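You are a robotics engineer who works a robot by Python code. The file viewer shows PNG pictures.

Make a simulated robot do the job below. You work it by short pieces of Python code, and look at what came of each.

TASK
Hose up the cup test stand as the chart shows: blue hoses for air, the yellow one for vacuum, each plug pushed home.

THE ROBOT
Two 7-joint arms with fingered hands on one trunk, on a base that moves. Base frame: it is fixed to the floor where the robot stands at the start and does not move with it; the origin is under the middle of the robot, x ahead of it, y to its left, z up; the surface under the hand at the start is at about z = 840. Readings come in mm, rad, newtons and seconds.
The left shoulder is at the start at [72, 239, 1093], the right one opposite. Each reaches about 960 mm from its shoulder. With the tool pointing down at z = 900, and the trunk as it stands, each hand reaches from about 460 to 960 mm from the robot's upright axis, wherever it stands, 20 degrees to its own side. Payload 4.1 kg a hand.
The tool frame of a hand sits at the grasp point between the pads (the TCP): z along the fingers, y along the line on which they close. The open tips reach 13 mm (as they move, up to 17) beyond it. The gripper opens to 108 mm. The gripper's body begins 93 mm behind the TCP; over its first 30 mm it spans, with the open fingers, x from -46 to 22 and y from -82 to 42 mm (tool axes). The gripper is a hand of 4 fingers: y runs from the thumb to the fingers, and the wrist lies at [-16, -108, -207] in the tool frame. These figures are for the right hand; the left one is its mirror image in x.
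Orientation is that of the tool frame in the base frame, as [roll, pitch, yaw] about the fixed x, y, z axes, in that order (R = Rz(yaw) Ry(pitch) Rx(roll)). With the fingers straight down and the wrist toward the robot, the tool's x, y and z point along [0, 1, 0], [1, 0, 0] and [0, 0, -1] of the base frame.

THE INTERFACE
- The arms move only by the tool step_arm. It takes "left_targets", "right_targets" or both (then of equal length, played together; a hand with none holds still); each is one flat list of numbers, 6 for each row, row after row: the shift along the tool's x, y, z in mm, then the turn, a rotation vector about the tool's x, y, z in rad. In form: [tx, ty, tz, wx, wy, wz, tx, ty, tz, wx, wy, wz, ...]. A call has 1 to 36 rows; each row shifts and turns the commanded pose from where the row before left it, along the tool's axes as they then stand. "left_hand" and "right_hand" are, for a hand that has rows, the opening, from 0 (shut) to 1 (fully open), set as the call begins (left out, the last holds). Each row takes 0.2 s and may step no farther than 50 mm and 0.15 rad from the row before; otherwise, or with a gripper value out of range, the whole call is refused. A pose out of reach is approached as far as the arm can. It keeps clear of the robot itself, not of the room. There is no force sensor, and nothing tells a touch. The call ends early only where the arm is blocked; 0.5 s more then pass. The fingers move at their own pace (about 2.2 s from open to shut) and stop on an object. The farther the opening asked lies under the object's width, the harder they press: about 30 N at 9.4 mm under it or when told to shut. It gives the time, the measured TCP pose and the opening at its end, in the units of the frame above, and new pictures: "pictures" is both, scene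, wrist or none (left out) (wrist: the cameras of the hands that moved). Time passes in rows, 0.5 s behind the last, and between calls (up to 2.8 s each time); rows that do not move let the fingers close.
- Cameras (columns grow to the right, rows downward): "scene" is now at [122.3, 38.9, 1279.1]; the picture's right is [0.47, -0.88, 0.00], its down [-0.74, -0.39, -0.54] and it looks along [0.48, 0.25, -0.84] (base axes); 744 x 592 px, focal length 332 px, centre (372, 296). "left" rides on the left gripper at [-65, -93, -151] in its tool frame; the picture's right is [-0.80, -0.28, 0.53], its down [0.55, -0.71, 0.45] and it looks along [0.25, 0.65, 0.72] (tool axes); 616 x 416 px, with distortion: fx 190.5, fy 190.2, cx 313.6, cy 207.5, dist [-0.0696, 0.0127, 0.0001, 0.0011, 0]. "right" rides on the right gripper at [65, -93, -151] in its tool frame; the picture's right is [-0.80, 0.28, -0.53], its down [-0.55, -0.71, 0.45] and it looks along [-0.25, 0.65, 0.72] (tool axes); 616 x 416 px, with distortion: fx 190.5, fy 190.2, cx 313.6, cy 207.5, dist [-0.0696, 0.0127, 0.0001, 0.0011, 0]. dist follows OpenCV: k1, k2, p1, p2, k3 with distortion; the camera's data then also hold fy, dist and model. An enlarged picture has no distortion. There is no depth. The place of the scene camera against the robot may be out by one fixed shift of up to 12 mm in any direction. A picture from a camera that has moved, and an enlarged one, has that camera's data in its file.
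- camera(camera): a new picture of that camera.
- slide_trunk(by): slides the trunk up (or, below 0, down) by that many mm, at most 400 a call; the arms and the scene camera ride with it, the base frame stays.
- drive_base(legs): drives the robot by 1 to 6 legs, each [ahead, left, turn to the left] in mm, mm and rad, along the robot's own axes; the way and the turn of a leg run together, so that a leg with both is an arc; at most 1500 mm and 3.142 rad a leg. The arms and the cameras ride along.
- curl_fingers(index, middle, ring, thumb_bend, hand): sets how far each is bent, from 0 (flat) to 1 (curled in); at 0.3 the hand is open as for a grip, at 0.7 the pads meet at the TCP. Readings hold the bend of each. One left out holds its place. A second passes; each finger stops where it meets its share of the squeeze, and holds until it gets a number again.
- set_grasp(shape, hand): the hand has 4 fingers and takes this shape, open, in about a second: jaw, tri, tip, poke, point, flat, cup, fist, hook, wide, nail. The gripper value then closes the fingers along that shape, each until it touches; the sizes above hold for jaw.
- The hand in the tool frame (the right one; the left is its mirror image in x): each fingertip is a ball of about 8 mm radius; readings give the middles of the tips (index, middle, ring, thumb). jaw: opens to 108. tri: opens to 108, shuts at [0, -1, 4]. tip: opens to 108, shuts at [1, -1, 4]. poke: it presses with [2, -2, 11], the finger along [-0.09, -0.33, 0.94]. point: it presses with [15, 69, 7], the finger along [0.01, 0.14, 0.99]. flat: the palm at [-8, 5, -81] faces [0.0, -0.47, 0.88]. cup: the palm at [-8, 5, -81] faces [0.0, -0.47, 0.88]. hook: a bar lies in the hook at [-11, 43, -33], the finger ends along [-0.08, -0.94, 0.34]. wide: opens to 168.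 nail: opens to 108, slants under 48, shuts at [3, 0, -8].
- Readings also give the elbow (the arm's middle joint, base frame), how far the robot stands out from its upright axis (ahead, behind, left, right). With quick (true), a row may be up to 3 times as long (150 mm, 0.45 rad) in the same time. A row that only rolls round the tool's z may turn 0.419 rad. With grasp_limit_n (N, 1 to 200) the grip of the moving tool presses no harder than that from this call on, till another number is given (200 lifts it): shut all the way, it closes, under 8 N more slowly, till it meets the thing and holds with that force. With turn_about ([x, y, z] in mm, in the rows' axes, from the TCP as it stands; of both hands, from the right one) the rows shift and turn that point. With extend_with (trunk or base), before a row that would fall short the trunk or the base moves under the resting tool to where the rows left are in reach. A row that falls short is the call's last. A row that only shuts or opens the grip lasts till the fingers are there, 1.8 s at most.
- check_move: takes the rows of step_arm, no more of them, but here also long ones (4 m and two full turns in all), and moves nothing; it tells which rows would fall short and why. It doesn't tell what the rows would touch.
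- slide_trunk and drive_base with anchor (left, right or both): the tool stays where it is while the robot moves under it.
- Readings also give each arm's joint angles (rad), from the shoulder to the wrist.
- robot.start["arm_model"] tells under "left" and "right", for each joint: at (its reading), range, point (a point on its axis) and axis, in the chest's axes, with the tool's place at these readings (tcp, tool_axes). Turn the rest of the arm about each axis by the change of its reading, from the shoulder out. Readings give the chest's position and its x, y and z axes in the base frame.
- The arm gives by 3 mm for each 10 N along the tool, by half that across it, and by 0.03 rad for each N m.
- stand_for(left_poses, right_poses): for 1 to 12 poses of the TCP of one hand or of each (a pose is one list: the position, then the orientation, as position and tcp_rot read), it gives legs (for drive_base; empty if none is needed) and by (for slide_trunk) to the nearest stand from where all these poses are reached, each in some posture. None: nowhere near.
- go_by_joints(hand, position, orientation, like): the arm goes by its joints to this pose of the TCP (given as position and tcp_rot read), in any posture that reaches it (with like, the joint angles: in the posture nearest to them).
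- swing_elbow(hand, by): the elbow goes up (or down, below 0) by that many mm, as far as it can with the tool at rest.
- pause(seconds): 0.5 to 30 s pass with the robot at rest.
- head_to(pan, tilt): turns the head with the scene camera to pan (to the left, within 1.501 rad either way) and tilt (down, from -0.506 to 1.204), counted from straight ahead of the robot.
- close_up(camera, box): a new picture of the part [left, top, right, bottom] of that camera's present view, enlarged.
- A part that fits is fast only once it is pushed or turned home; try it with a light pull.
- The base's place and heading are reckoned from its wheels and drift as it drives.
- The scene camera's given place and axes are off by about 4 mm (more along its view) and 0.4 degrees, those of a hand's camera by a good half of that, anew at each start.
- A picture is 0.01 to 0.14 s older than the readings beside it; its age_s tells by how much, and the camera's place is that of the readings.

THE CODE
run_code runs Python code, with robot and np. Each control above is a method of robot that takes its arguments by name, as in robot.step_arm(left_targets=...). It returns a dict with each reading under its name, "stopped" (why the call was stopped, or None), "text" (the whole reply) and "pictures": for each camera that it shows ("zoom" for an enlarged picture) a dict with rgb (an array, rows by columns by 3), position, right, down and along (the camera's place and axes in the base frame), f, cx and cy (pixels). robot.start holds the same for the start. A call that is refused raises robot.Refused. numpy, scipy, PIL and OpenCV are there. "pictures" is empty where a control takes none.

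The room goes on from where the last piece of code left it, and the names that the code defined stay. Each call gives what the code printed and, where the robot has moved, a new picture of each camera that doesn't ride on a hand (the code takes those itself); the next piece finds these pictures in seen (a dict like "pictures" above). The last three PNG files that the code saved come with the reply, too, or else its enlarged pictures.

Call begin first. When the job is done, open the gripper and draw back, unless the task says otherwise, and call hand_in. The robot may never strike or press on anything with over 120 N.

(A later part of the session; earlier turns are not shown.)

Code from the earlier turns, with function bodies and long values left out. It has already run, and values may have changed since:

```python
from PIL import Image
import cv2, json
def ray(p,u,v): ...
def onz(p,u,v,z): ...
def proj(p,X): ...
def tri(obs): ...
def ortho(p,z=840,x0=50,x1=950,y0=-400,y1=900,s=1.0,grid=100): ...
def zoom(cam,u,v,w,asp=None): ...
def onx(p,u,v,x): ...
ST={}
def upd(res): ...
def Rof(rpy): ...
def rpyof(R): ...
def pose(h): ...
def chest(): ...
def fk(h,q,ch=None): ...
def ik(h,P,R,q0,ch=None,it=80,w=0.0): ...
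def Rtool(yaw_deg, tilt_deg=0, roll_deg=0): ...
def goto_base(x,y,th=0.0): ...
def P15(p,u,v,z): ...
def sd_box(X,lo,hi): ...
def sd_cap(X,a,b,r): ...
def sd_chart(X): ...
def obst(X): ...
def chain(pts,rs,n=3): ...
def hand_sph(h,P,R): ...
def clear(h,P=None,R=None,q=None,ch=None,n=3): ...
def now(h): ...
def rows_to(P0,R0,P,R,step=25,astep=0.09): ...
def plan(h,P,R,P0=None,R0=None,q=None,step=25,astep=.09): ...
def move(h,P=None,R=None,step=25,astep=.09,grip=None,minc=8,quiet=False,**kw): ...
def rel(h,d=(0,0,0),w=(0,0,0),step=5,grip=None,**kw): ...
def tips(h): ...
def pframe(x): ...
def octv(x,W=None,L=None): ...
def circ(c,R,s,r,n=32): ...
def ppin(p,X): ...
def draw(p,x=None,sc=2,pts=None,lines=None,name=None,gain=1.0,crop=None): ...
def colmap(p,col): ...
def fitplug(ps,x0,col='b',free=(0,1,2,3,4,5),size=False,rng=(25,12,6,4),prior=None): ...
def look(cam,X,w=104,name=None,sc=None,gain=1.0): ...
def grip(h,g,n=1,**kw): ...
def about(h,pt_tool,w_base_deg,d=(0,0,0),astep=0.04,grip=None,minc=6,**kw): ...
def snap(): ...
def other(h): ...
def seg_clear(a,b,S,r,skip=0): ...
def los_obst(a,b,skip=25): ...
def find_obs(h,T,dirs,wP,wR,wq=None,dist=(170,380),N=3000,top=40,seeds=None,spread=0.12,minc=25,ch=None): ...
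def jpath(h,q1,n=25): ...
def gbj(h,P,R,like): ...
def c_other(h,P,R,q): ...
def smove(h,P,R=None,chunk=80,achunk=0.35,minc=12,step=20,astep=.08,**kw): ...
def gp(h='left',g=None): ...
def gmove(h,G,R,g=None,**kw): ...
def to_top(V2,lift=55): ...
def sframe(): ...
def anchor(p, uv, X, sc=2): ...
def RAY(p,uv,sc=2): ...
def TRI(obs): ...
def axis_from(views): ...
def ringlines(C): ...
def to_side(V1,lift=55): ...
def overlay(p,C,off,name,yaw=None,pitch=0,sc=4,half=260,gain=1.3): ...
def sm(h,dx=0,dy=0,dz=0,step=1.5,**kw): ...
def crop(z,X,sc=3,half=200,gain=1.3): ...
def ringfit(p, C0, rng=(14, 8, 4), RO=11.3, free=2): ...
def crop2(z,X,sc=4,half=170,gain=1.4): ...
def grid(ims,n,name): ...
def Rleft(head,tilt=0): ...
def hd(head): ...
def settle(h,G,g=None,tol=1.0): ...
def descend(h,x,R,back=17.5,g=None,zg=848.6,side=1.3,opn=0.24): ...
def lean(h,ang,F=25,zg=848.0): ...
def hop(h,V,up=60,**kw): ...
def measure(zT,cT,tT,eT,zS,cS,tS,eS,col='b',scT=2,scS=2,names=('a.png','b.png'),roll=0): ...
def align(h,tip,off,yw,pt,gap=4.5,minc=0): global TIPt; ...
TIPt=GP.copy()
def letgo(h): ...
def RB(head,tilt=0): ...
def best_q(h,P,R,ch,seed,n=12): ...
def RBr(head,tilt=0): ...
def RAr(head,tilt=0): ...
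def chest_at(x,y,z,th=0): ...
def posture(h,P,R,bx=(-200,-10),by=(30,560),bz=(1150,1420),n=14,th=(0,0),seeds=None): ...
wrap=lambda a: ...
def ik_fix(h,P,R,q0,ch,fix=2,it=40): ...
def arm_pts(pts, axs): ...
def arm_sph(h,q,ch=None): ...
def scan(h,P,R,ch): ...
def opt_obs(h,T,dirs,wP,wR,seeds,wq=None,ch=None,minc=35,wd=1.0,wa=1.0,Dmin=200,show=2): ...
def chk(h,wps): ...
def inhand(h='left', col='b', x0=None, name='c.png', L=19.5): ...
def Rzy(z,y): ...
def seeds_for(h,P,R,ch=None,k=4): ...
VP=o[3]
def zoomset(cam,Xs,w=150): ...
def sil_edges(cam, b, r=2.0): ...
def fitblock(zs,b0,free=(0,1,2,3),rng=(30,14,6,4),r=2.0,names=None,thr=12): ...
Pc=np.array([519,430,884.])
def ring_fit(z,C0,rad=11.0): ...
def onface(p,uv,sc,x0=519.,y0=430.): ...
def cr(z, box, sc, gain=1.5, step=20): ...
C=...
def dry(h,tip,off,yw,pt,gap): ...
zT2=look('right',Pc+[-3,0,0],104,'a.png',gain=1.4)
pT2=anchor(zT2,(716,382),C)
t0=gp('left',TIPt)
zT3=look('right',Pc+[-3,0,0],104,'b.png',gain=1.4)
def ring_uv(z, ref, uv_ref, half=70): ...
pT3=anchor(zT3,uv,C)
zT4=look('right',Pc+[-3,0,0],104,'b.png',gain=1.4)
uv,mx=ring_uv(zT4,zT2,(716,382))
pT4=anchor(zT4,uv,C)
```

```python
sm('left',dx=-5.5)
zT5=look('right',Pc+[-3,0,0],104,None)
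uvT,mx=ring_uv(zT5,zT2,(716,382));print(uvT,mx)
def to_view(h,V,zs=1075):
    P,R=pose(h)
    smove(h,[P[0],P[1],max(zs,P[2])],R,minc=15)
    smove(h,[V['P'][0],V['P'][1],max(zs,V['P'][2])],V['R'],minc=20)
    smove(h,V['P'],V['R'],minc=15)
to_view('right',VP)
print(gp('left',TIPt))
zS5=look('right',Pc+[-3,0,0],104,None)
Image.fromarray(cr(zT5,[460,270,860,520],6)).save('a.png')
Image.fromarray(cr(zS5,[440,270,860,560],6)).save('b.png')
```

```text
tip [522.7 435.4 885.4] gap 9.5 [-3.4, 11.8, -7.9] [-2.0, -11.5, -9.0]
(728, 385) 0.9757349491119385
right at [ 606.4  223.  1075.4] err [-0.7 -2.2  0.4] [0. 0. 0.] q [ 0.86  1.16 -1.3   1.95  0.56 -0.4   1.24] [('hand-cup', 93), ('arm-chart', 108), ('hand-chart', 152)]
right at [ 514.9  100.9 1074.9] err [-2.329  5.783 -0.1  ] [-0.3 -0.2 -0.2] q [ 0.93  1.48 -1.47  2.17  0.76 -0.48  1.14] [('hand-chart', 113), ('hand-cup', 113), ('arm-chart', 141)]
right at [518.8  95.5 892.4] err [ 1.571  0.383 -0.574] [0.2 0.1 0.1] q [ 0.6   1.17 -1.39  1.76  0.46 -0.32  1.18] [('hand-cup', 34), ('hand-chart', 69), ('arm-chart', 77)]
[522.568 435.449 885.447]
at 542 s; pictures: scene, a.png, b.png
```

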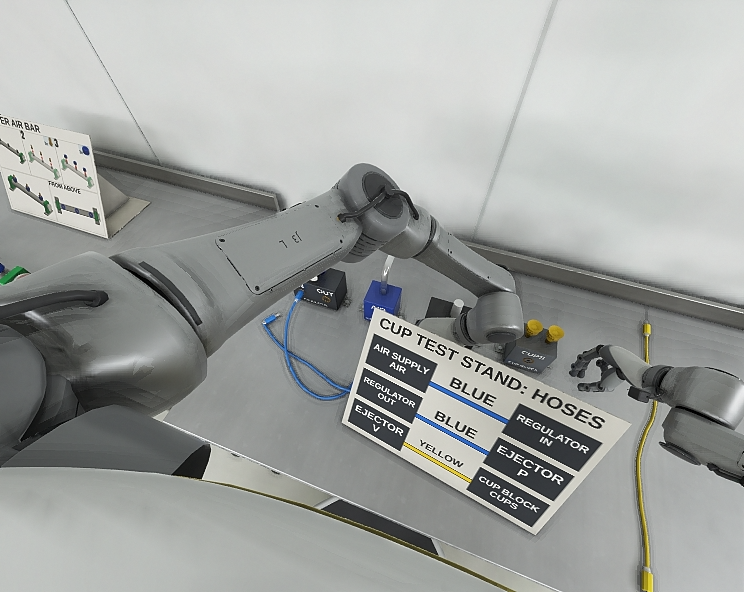

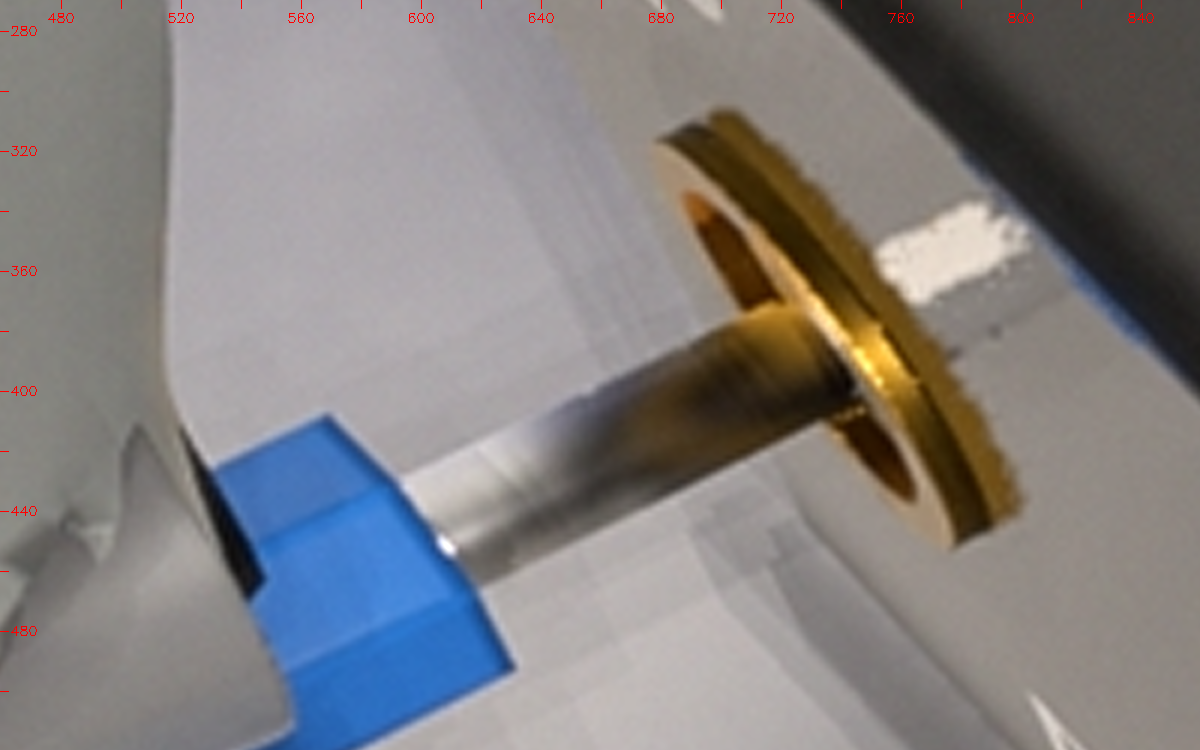

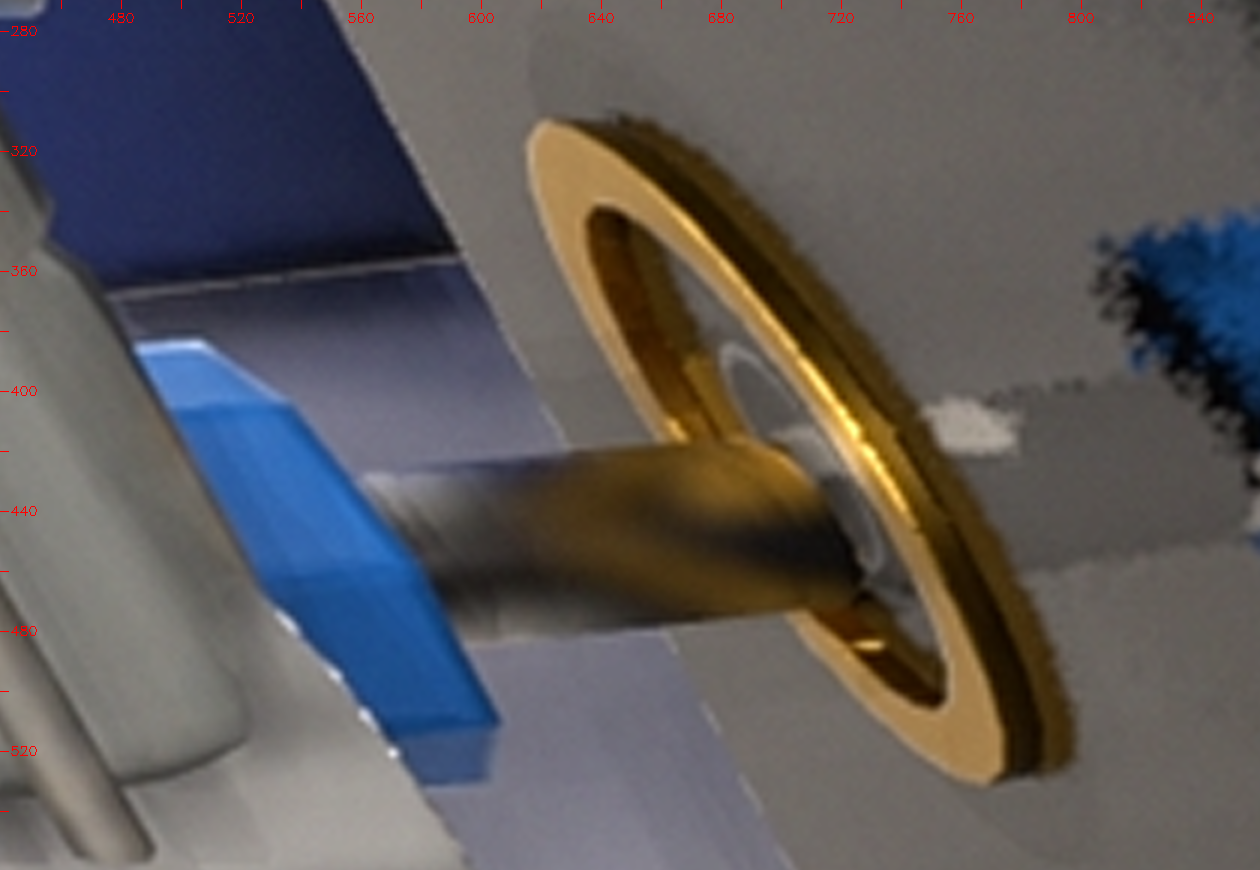

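```python
def axis_hit(views,C,xs=1.5):
    # views: (anchored picture, scale, two edges); the axis is the cut of the mid planes; returns its offset at depth xs behind the ring front
    N=[];B=[]
    for p,sc,edges in views:
        ns=[]
        for a,b in edges:
            n=np.cross(RAY(p,a,sc)[1],RAY(p,b,sc)[1]);ns.append(n/np.linalg.norm(n))
        n=sum(m*np.sign(m@ns[0]) for m in ns);n/=np.linalg.norm(n);N.append(n);B.append(n@np.array(p['position']))
    S=sframe();N2=np.array(N)@S;b=np.array(B)-np.array(N)@C-N2[:,0]*xs
    yz=np.linalg.lstsq(N2[:,1:],b,rcond=None)[0]
    d,yw,pt=axis_from(views)
    print('axis meets the face at y,z',yz.round(2),'yaw',round(yw,1),'pitch',round(pt,1),'normals',N2[:,1:].round(2).tolist(),'res',b.round(2));return yz,yw,pt
def cv(box,k,*pts): return [(box[0]+p[0]/k,box[1]+p[1]/k) for p in pts]
bT=[460,270];bS=[440,270]
eT=[cv(bT,3,(405,473),(735,318)),cv(bT,3,(480,588),(830,420))]
eS=[cv(bS,3,(365,477),(720,438)),cv(bS,3,(470,640),(810,605))]
C5,e=TRI([(zT5,(726.7,385),2),(zS5,(695.3,422.2),2)]);print(C5,e)
pT5=anchor(zT5,(726.7,385),C5);pS5=anchor(zS5,(695.3,422.2),C5)
yz,yw,pt=axis_hit([(pT5,2,eT),(pS5,2,eS)],C5)
overlay(pT5,C5,[1.2,*yz],'a.png',yaw=yw,pitch=pt,sc=5,half=300,gain=1.5)
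overlay(pS5,C5,[1.2,*yz],'b.png',yaw=yw,pitch=pt,sc=4,half=300,gain=1.5)
```

```text
[524.1   428.457 882.239] [0.7, 0.7]
axis meets the face at y,z [ 2.33 -3.68] yaw 2.0 pitch -2.2 normals [[-0.75, -0.66], [-0.47, -0.88]] res [0.68 2.17]
at 542 s; pictures: a.png, b.png
```

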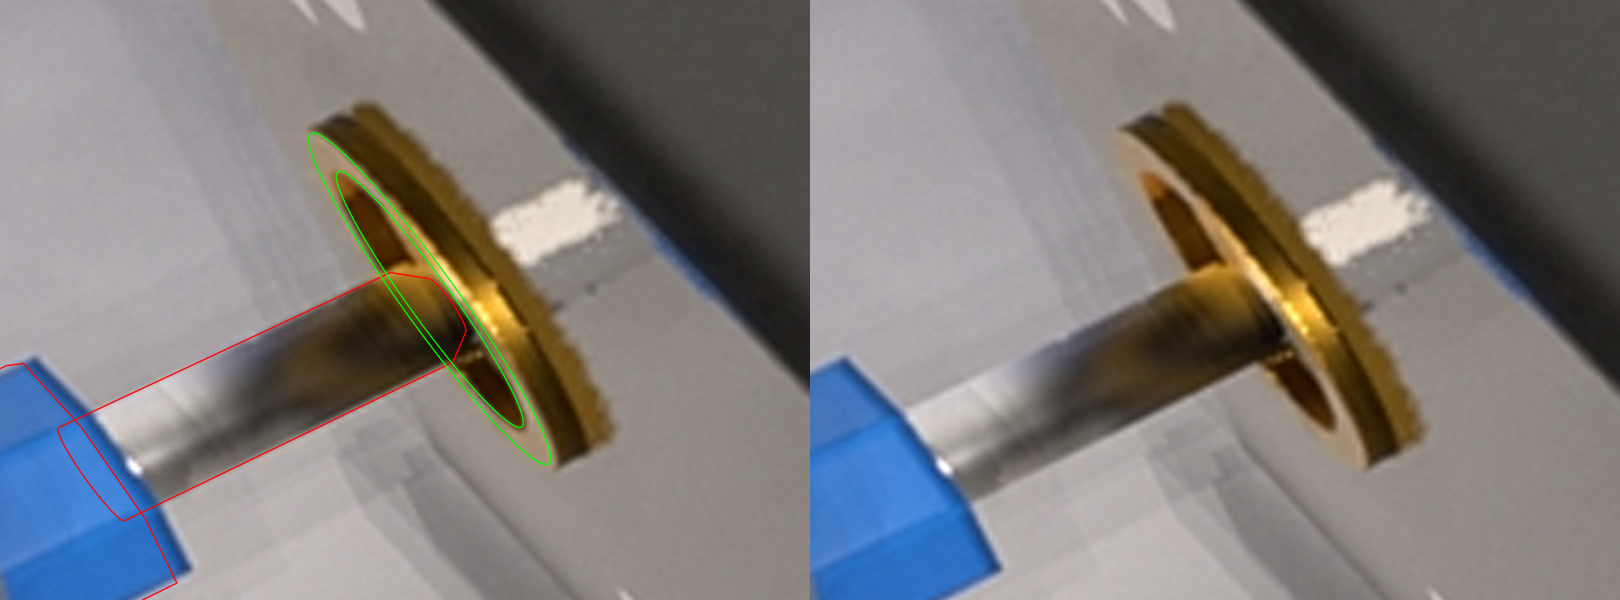

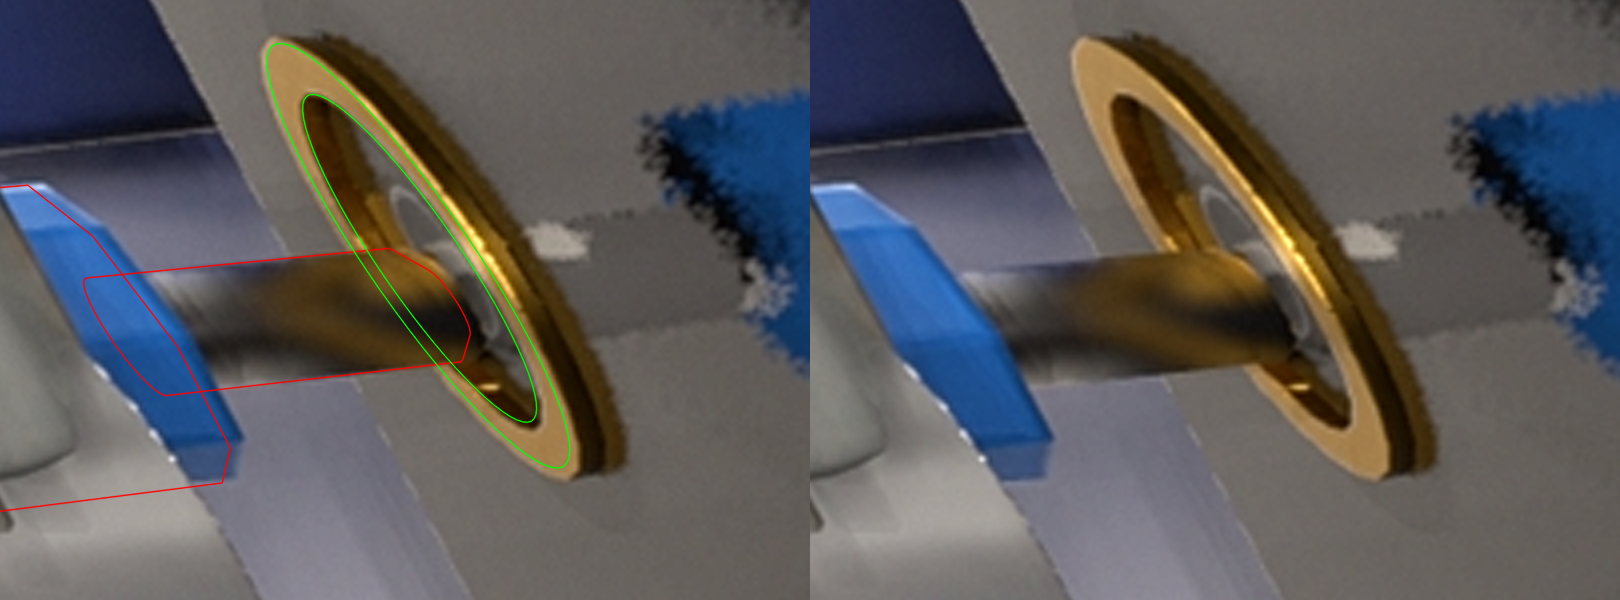

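```python
t0=gp('left',TIPt)
sm('left',dx=-3.5)
sm('left',dy=-2.3,dz=3.7)
print('moved',gp('left',TIPt)-t0)
zS6=look('right',Pc+[-3,0,0],104,None)
uv,mx=ring_uv(zS6,zS5,(695.3,422.2));print(uv,mx)
pS6=anchor(zS6,uv,C5);overlay(pS6,C5,[-1,0,0],'a.png',sc=4,half=300,gain=1.5)
```

```text
tip [516.8 435.4 885.9] gap 9.8 [-3.4, 11.8, -7.9] [-1.7, -12.0, -9.5]
tip [517.3 432.3 888.7] gap 9.3 [-3.4, 11.8, -7.9] [-1.6, -12.4, -8.6]
moved [-5.3 -3.1  3.3]
(694.3, 422.20000000000005) 0.700158953666687
at 544 s; pictures: scene, a.png
```

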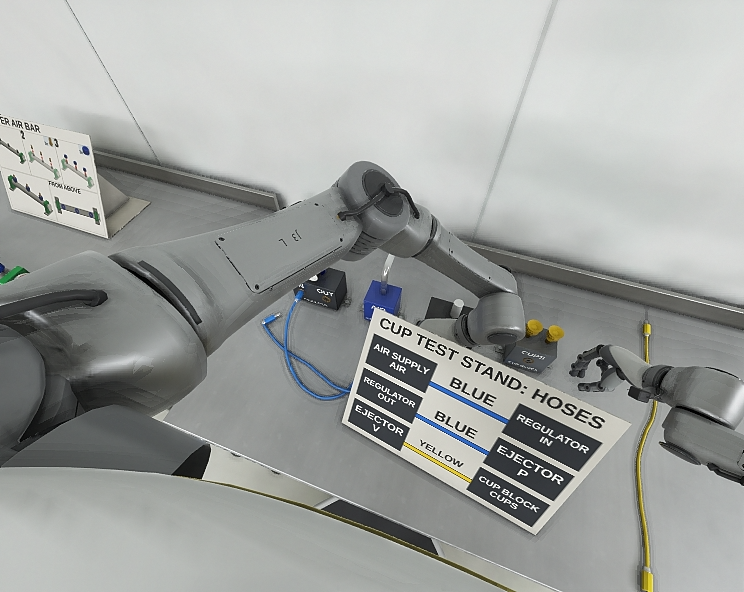

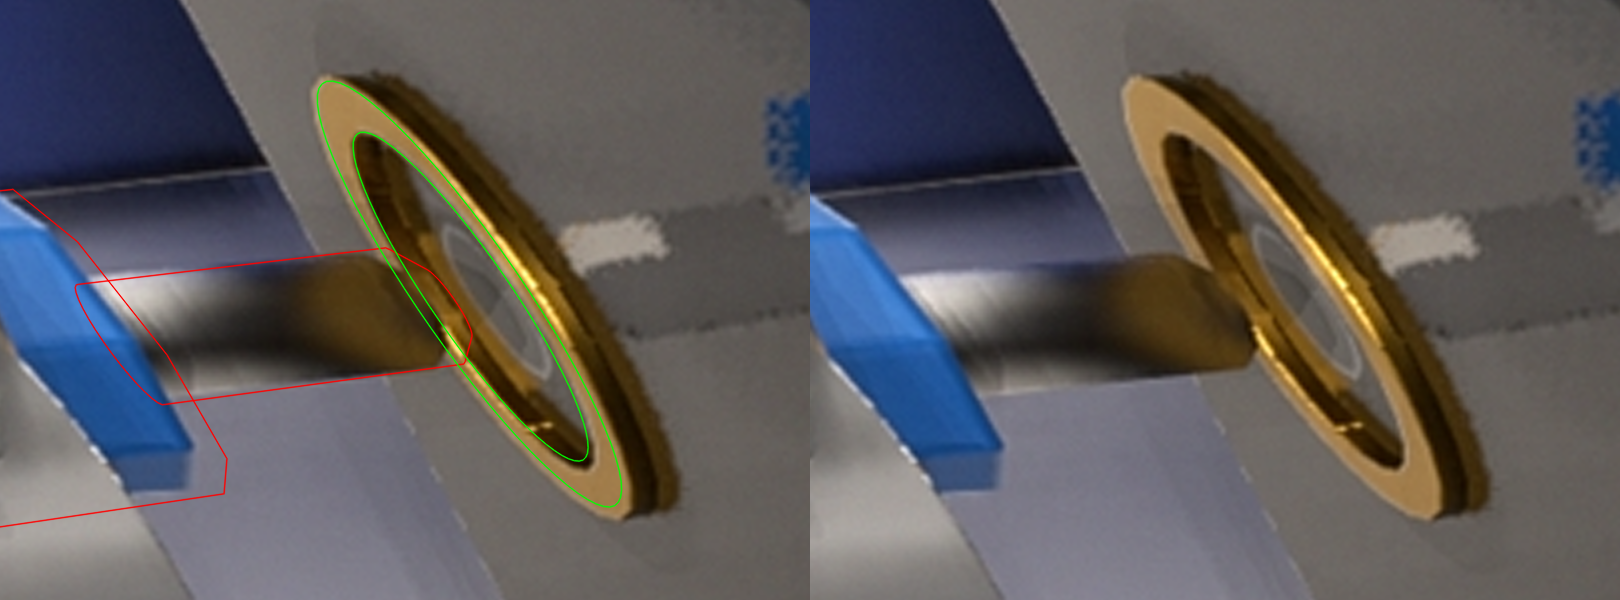

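```python
sm('left',dx=3,dy=0.5,dz=0.1)
sm('left',dx=6)
zS7=look('right',Pc+[-3,0,0],104,'b.png',gain=1.4)
uv,mx=ring_uv(zS7,zS5,(695.3,422.2));print(uv,mx)
pS7=anchor(zS7,uv,C5);overlay(pS7,C5,[5,0,0],'a.png',sc=4,half=330,gain=1.5)
```

```text
tip [520.  433.9 888. ] gap 9.6 [-3.4, 11.8, -7.9] [-2.0, -11.5, -10.4]
tip [526.9 432.6 889.8] gap 9.5 [-3.4, 11.8, -7.9] [-2.0, -11.5, -10.4]
(694.3, 422.20000000000005) 0.6877078413963318
at 547 s; pictures: scene, b.png, a.png
```

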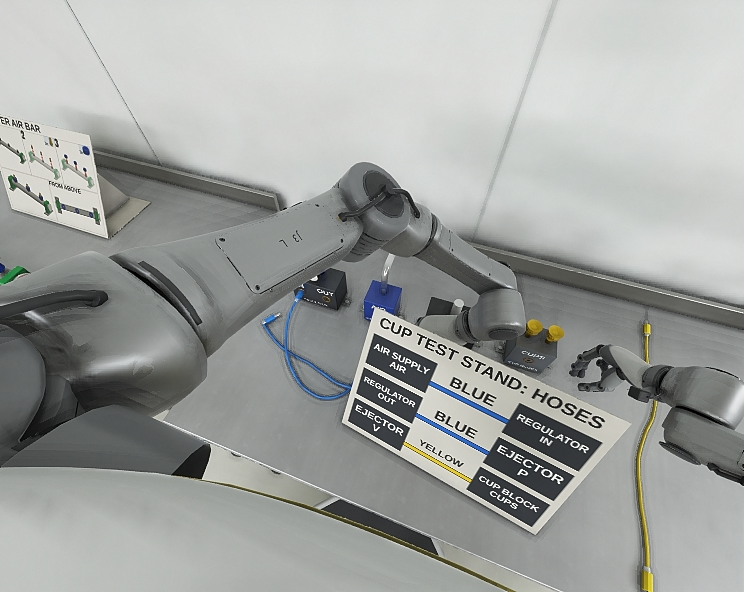

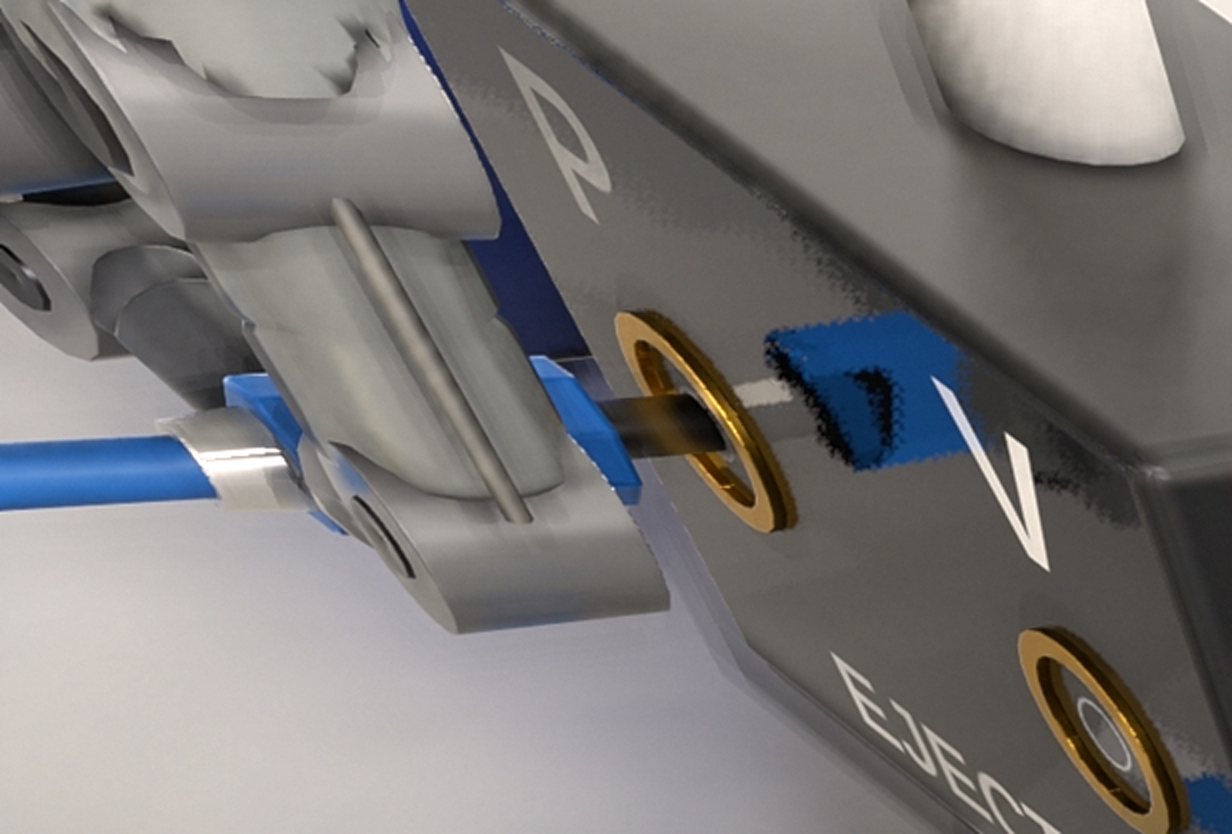

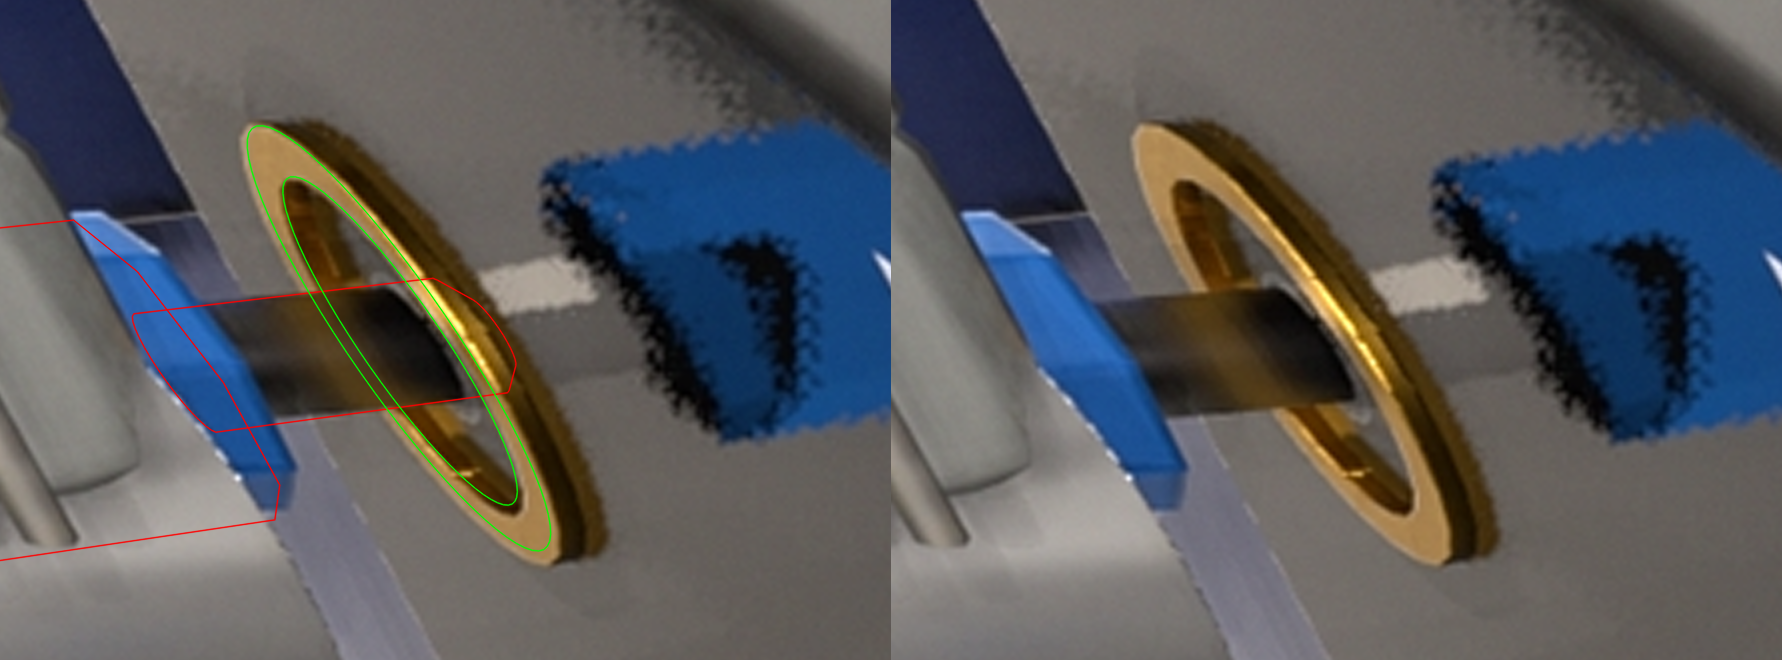

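```python
sm('left',dx=7,dz=-0.8)
za=look('right',Pc+[-3,0,0],104,None)
sm('left',dx=7)
zb=look('right',Pc+[-3,0,0],104,None)
Image.fromarray(np.vstack([cr(za,[200,280,900,640],3),cr(zb,[200,280,900,640],3)])).save('a.png')
zl=look('left',gp('left')+[10,0,0],104,'b.png',gain=1.4)
```

```text
tip [532.  434.1 887.9] gap 9.9 [-3.4, 11.8, -7.9] [-2.0, -11.5, -10.4]
tip [535.2 432.3 887.2] gap 10.2 [-3.4, 11.8, -7.9] [-2.0, -11.5, -10.4]
at 550 s; pictures: scene, a.png, b.png
```

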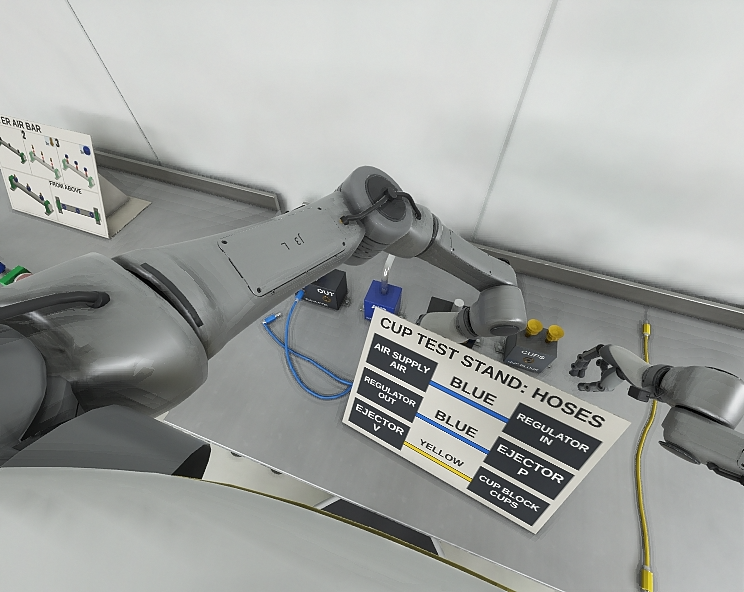

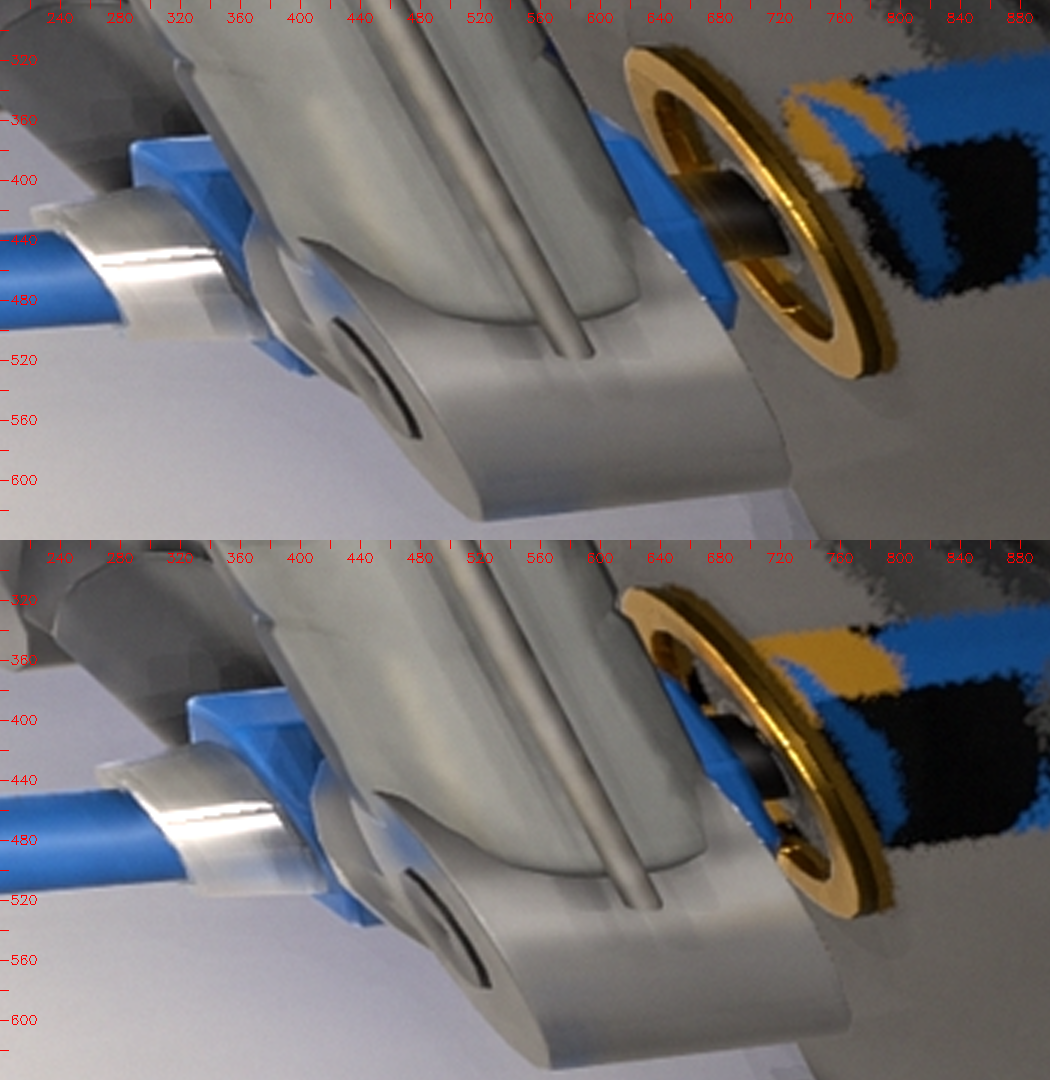

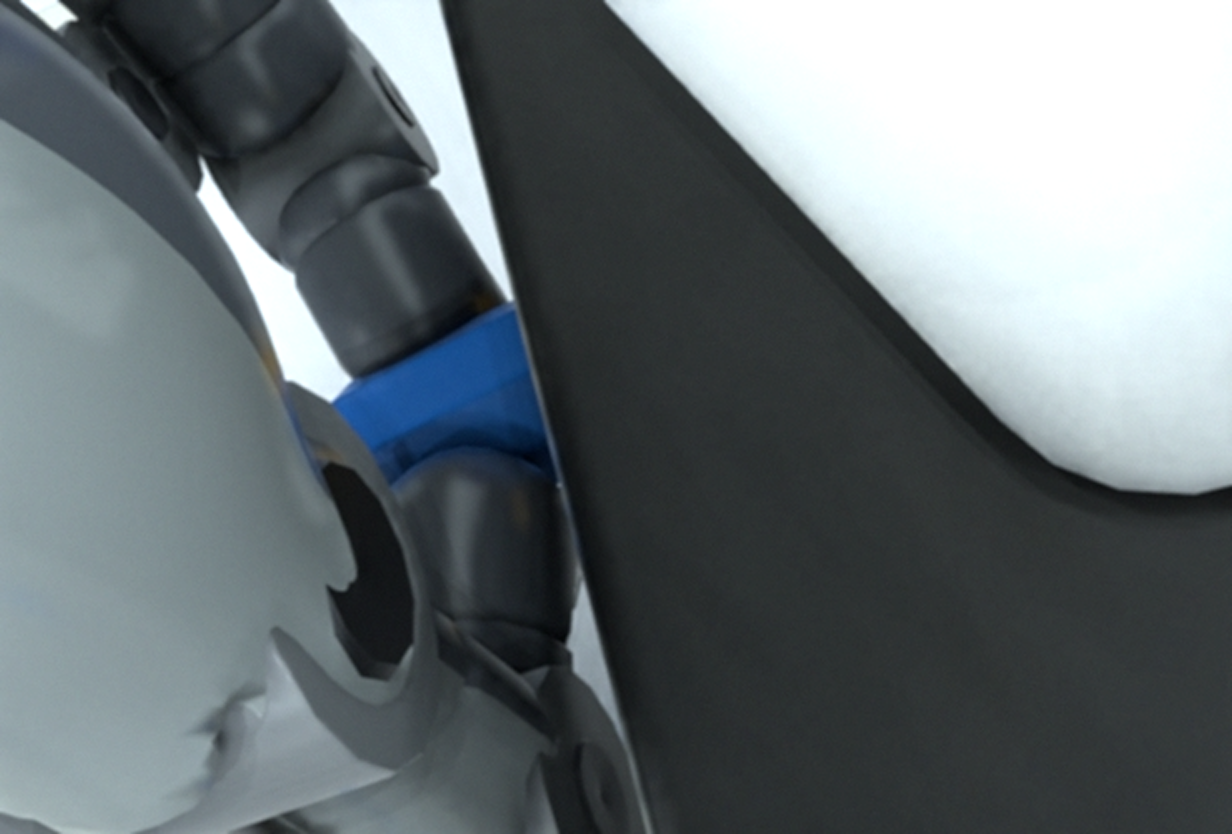

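```python
ims=[]
for k in range(3):
    sm('left',dx=2,dz=0.3,step=1)
    z=look('right',Pc+[-3,0,0],104,None);ims.append(cr(z,[200,280,900,600],3))
Image.fromarray(np.vstack(ims)).save('a.png')
```

```text
tip [538.5 433.  887.4] gap 9.7 [-3.4, 11.8, -7.9] [-2.0, -11.5, -10.4]
tip [538.8 433.2 887.5] gap 9.6 [-3.4, 11.8, -7.9] [-2.0, -11.5, -10.4]
tip [539.8 433.2 889.1] gap 8.6 [-3.6, 11.7, -7.9] [-2.4, -11.7, -8.6]
at 553 s; pictures: scene, a.png
```

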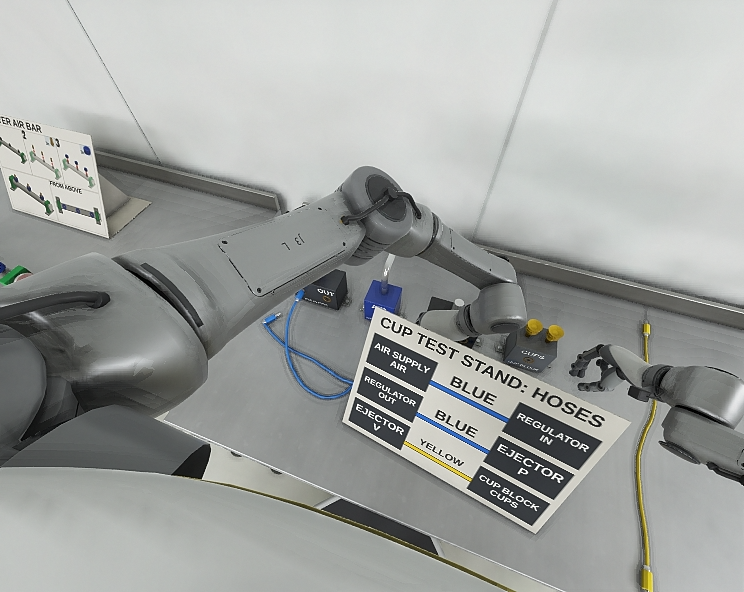

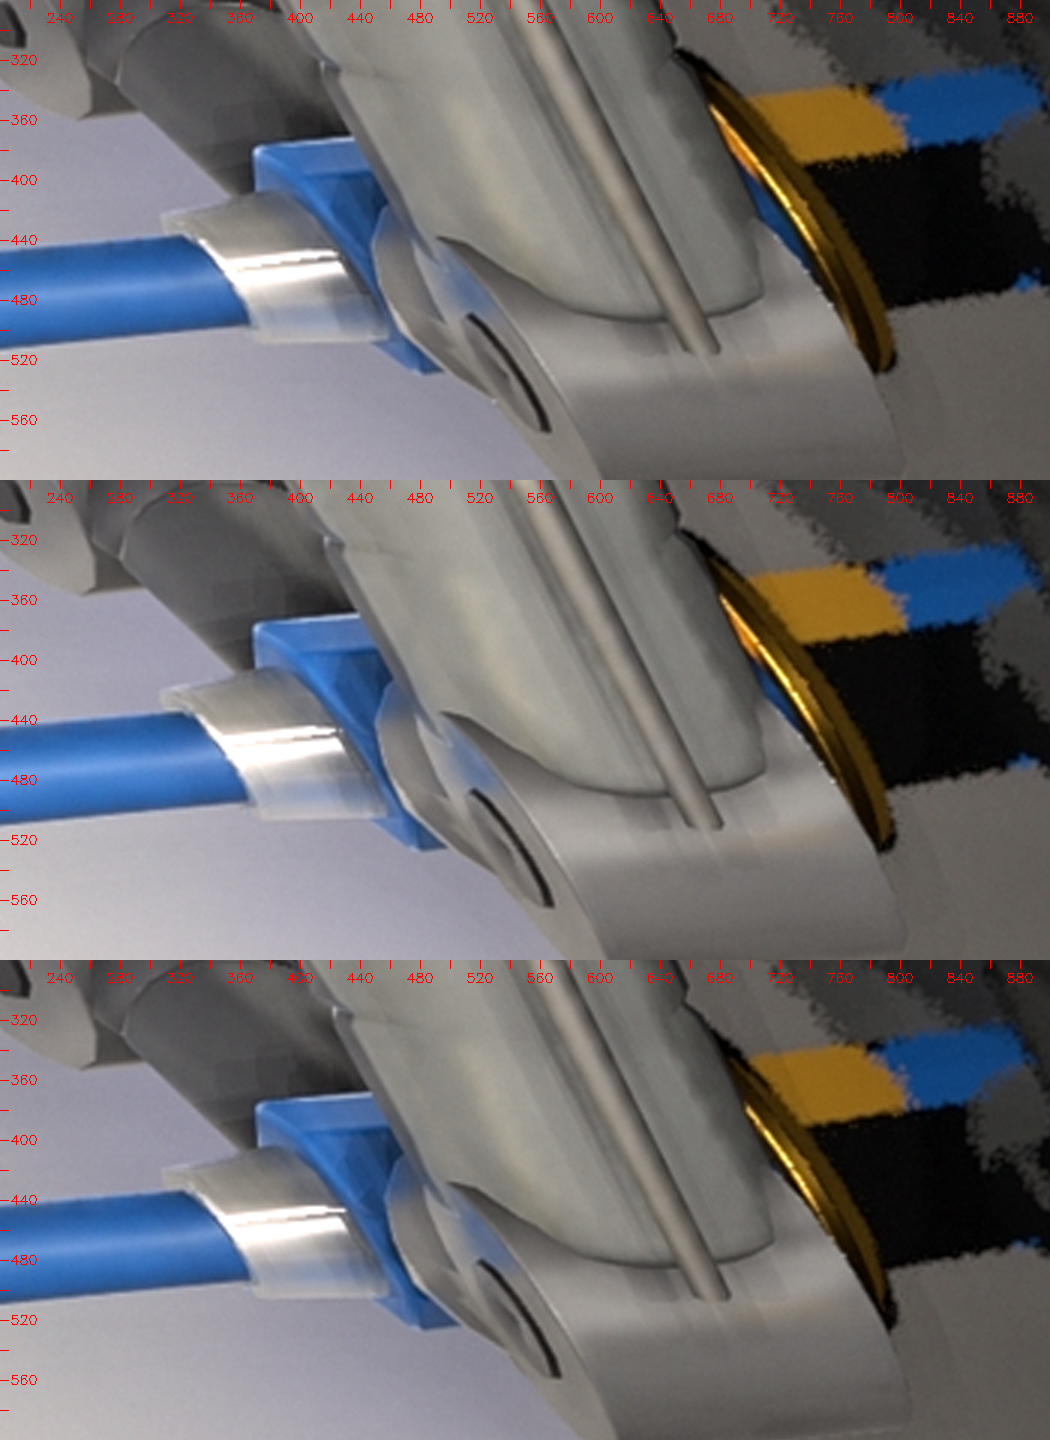

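```python
sm('left',dx=-7,dz=-0.6)
rel('left',[-0.5,0,0],grip=0.2);grip('left',0.24,2)
rel('left',[-4,0,6],step=3);rel('left',[-8,0,40],step=8);print(now('left'))
z=look('right',Pc+[-10,0,0],104,'a.png',gain=1.4)
```

```text
tip [539.9 432.2 889.7] gap 8.7 [-3.6, 11.7, -7.9] [-1.7, -10.8, -9.4]
left gap 26.8 [-2.8, 20.8, -8.3] [0.2, -19.8, -8.7] [501.6 430.4 880.1]
[('hand-ej', 13), ('arm-chart', 42), ('hand-chart', 49)]
at 559 s; pictures: scene, a.png
```

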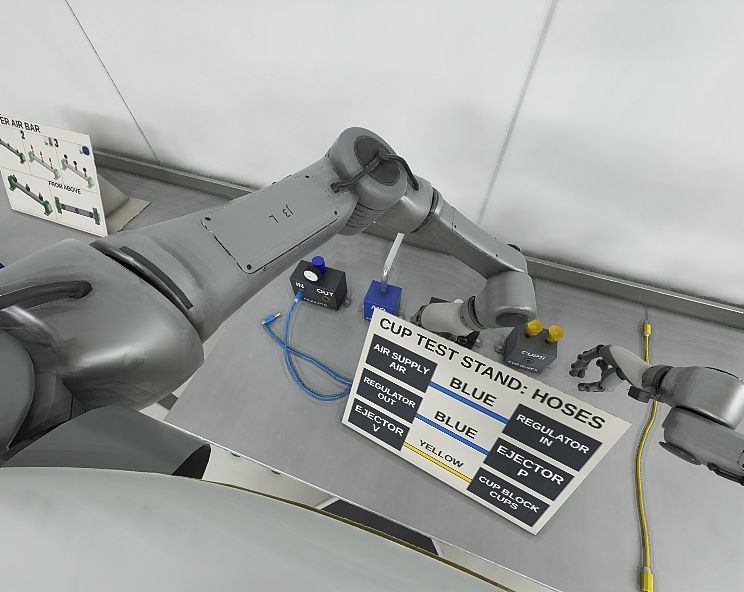

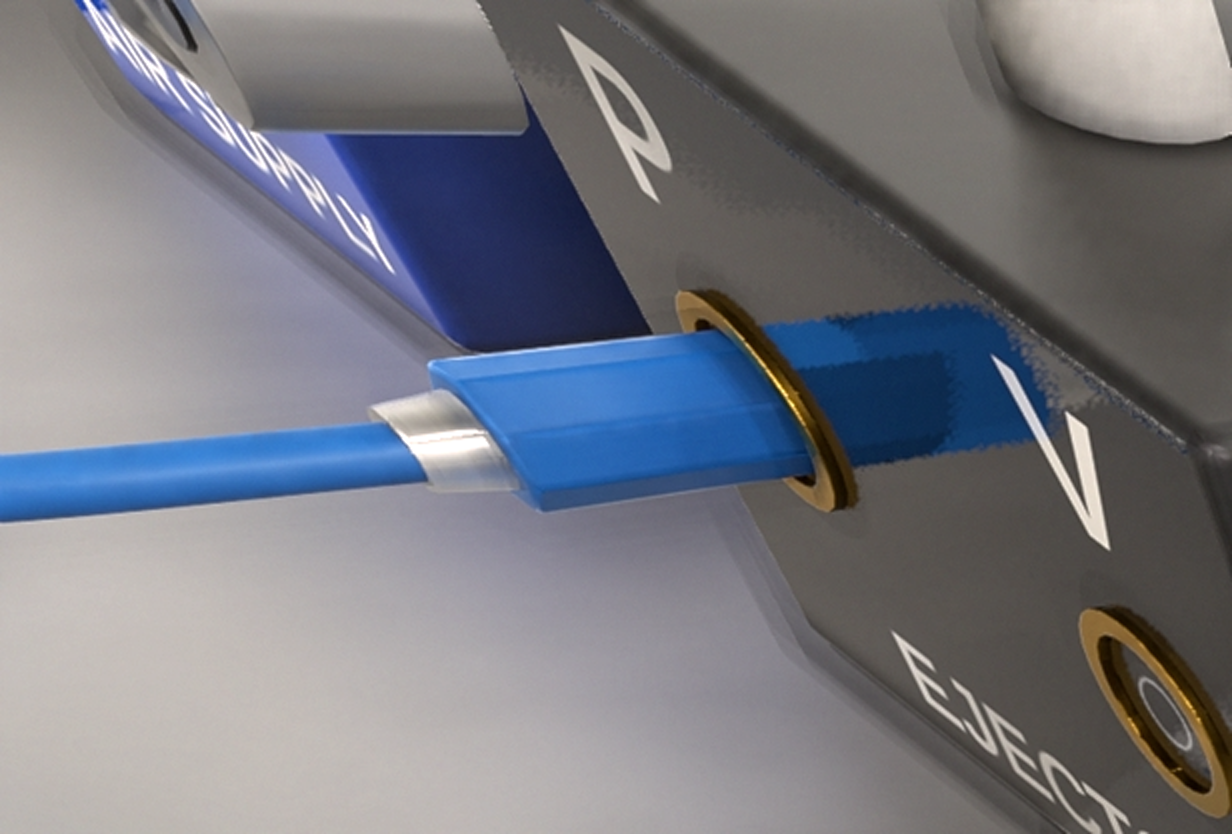

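```python
P,R=pose('left')
smove('left',[P[0]+5,P[1],1010],R,minc=12)
smove('left',[P[0]+20,P[1],1140],RB(1,0),minc=15)
pl=robot.camera(camera='left')['pictures']['left'];draw(pl,name='a.png')
zz=look('scene',[400,720,850],200,'b.png')
print(ST['chest position'],ST['robot x, y, heading'])
```

```text
left at [ 494.3  428.5 1009.6] err [ 1.  -0.3 -0.4] [0. 0. 0.] q [ 1.55  0.25 -1.86  1.28 -1.55  1.6  -0.12] [('hand-chart', 50), ('hand-ej', 54), ('hand-gus', 95)]
left at [ 507.1  428.1 1140. ] err [-1.2 -0.7  0. ] [ 0.2 -0.1  0.4] q [ 1.75  0.36 -1.78  1.39 -1.46  1.75 -0.27] [('hand-chart', 110), ('hand-ej', 166), ('hand-pipe', 169)]
[-36.7, 397.3, 1410.7] [-43.0, 399.6, 0.016]
at 563 s; pictures: scene, a.png, b.png
```

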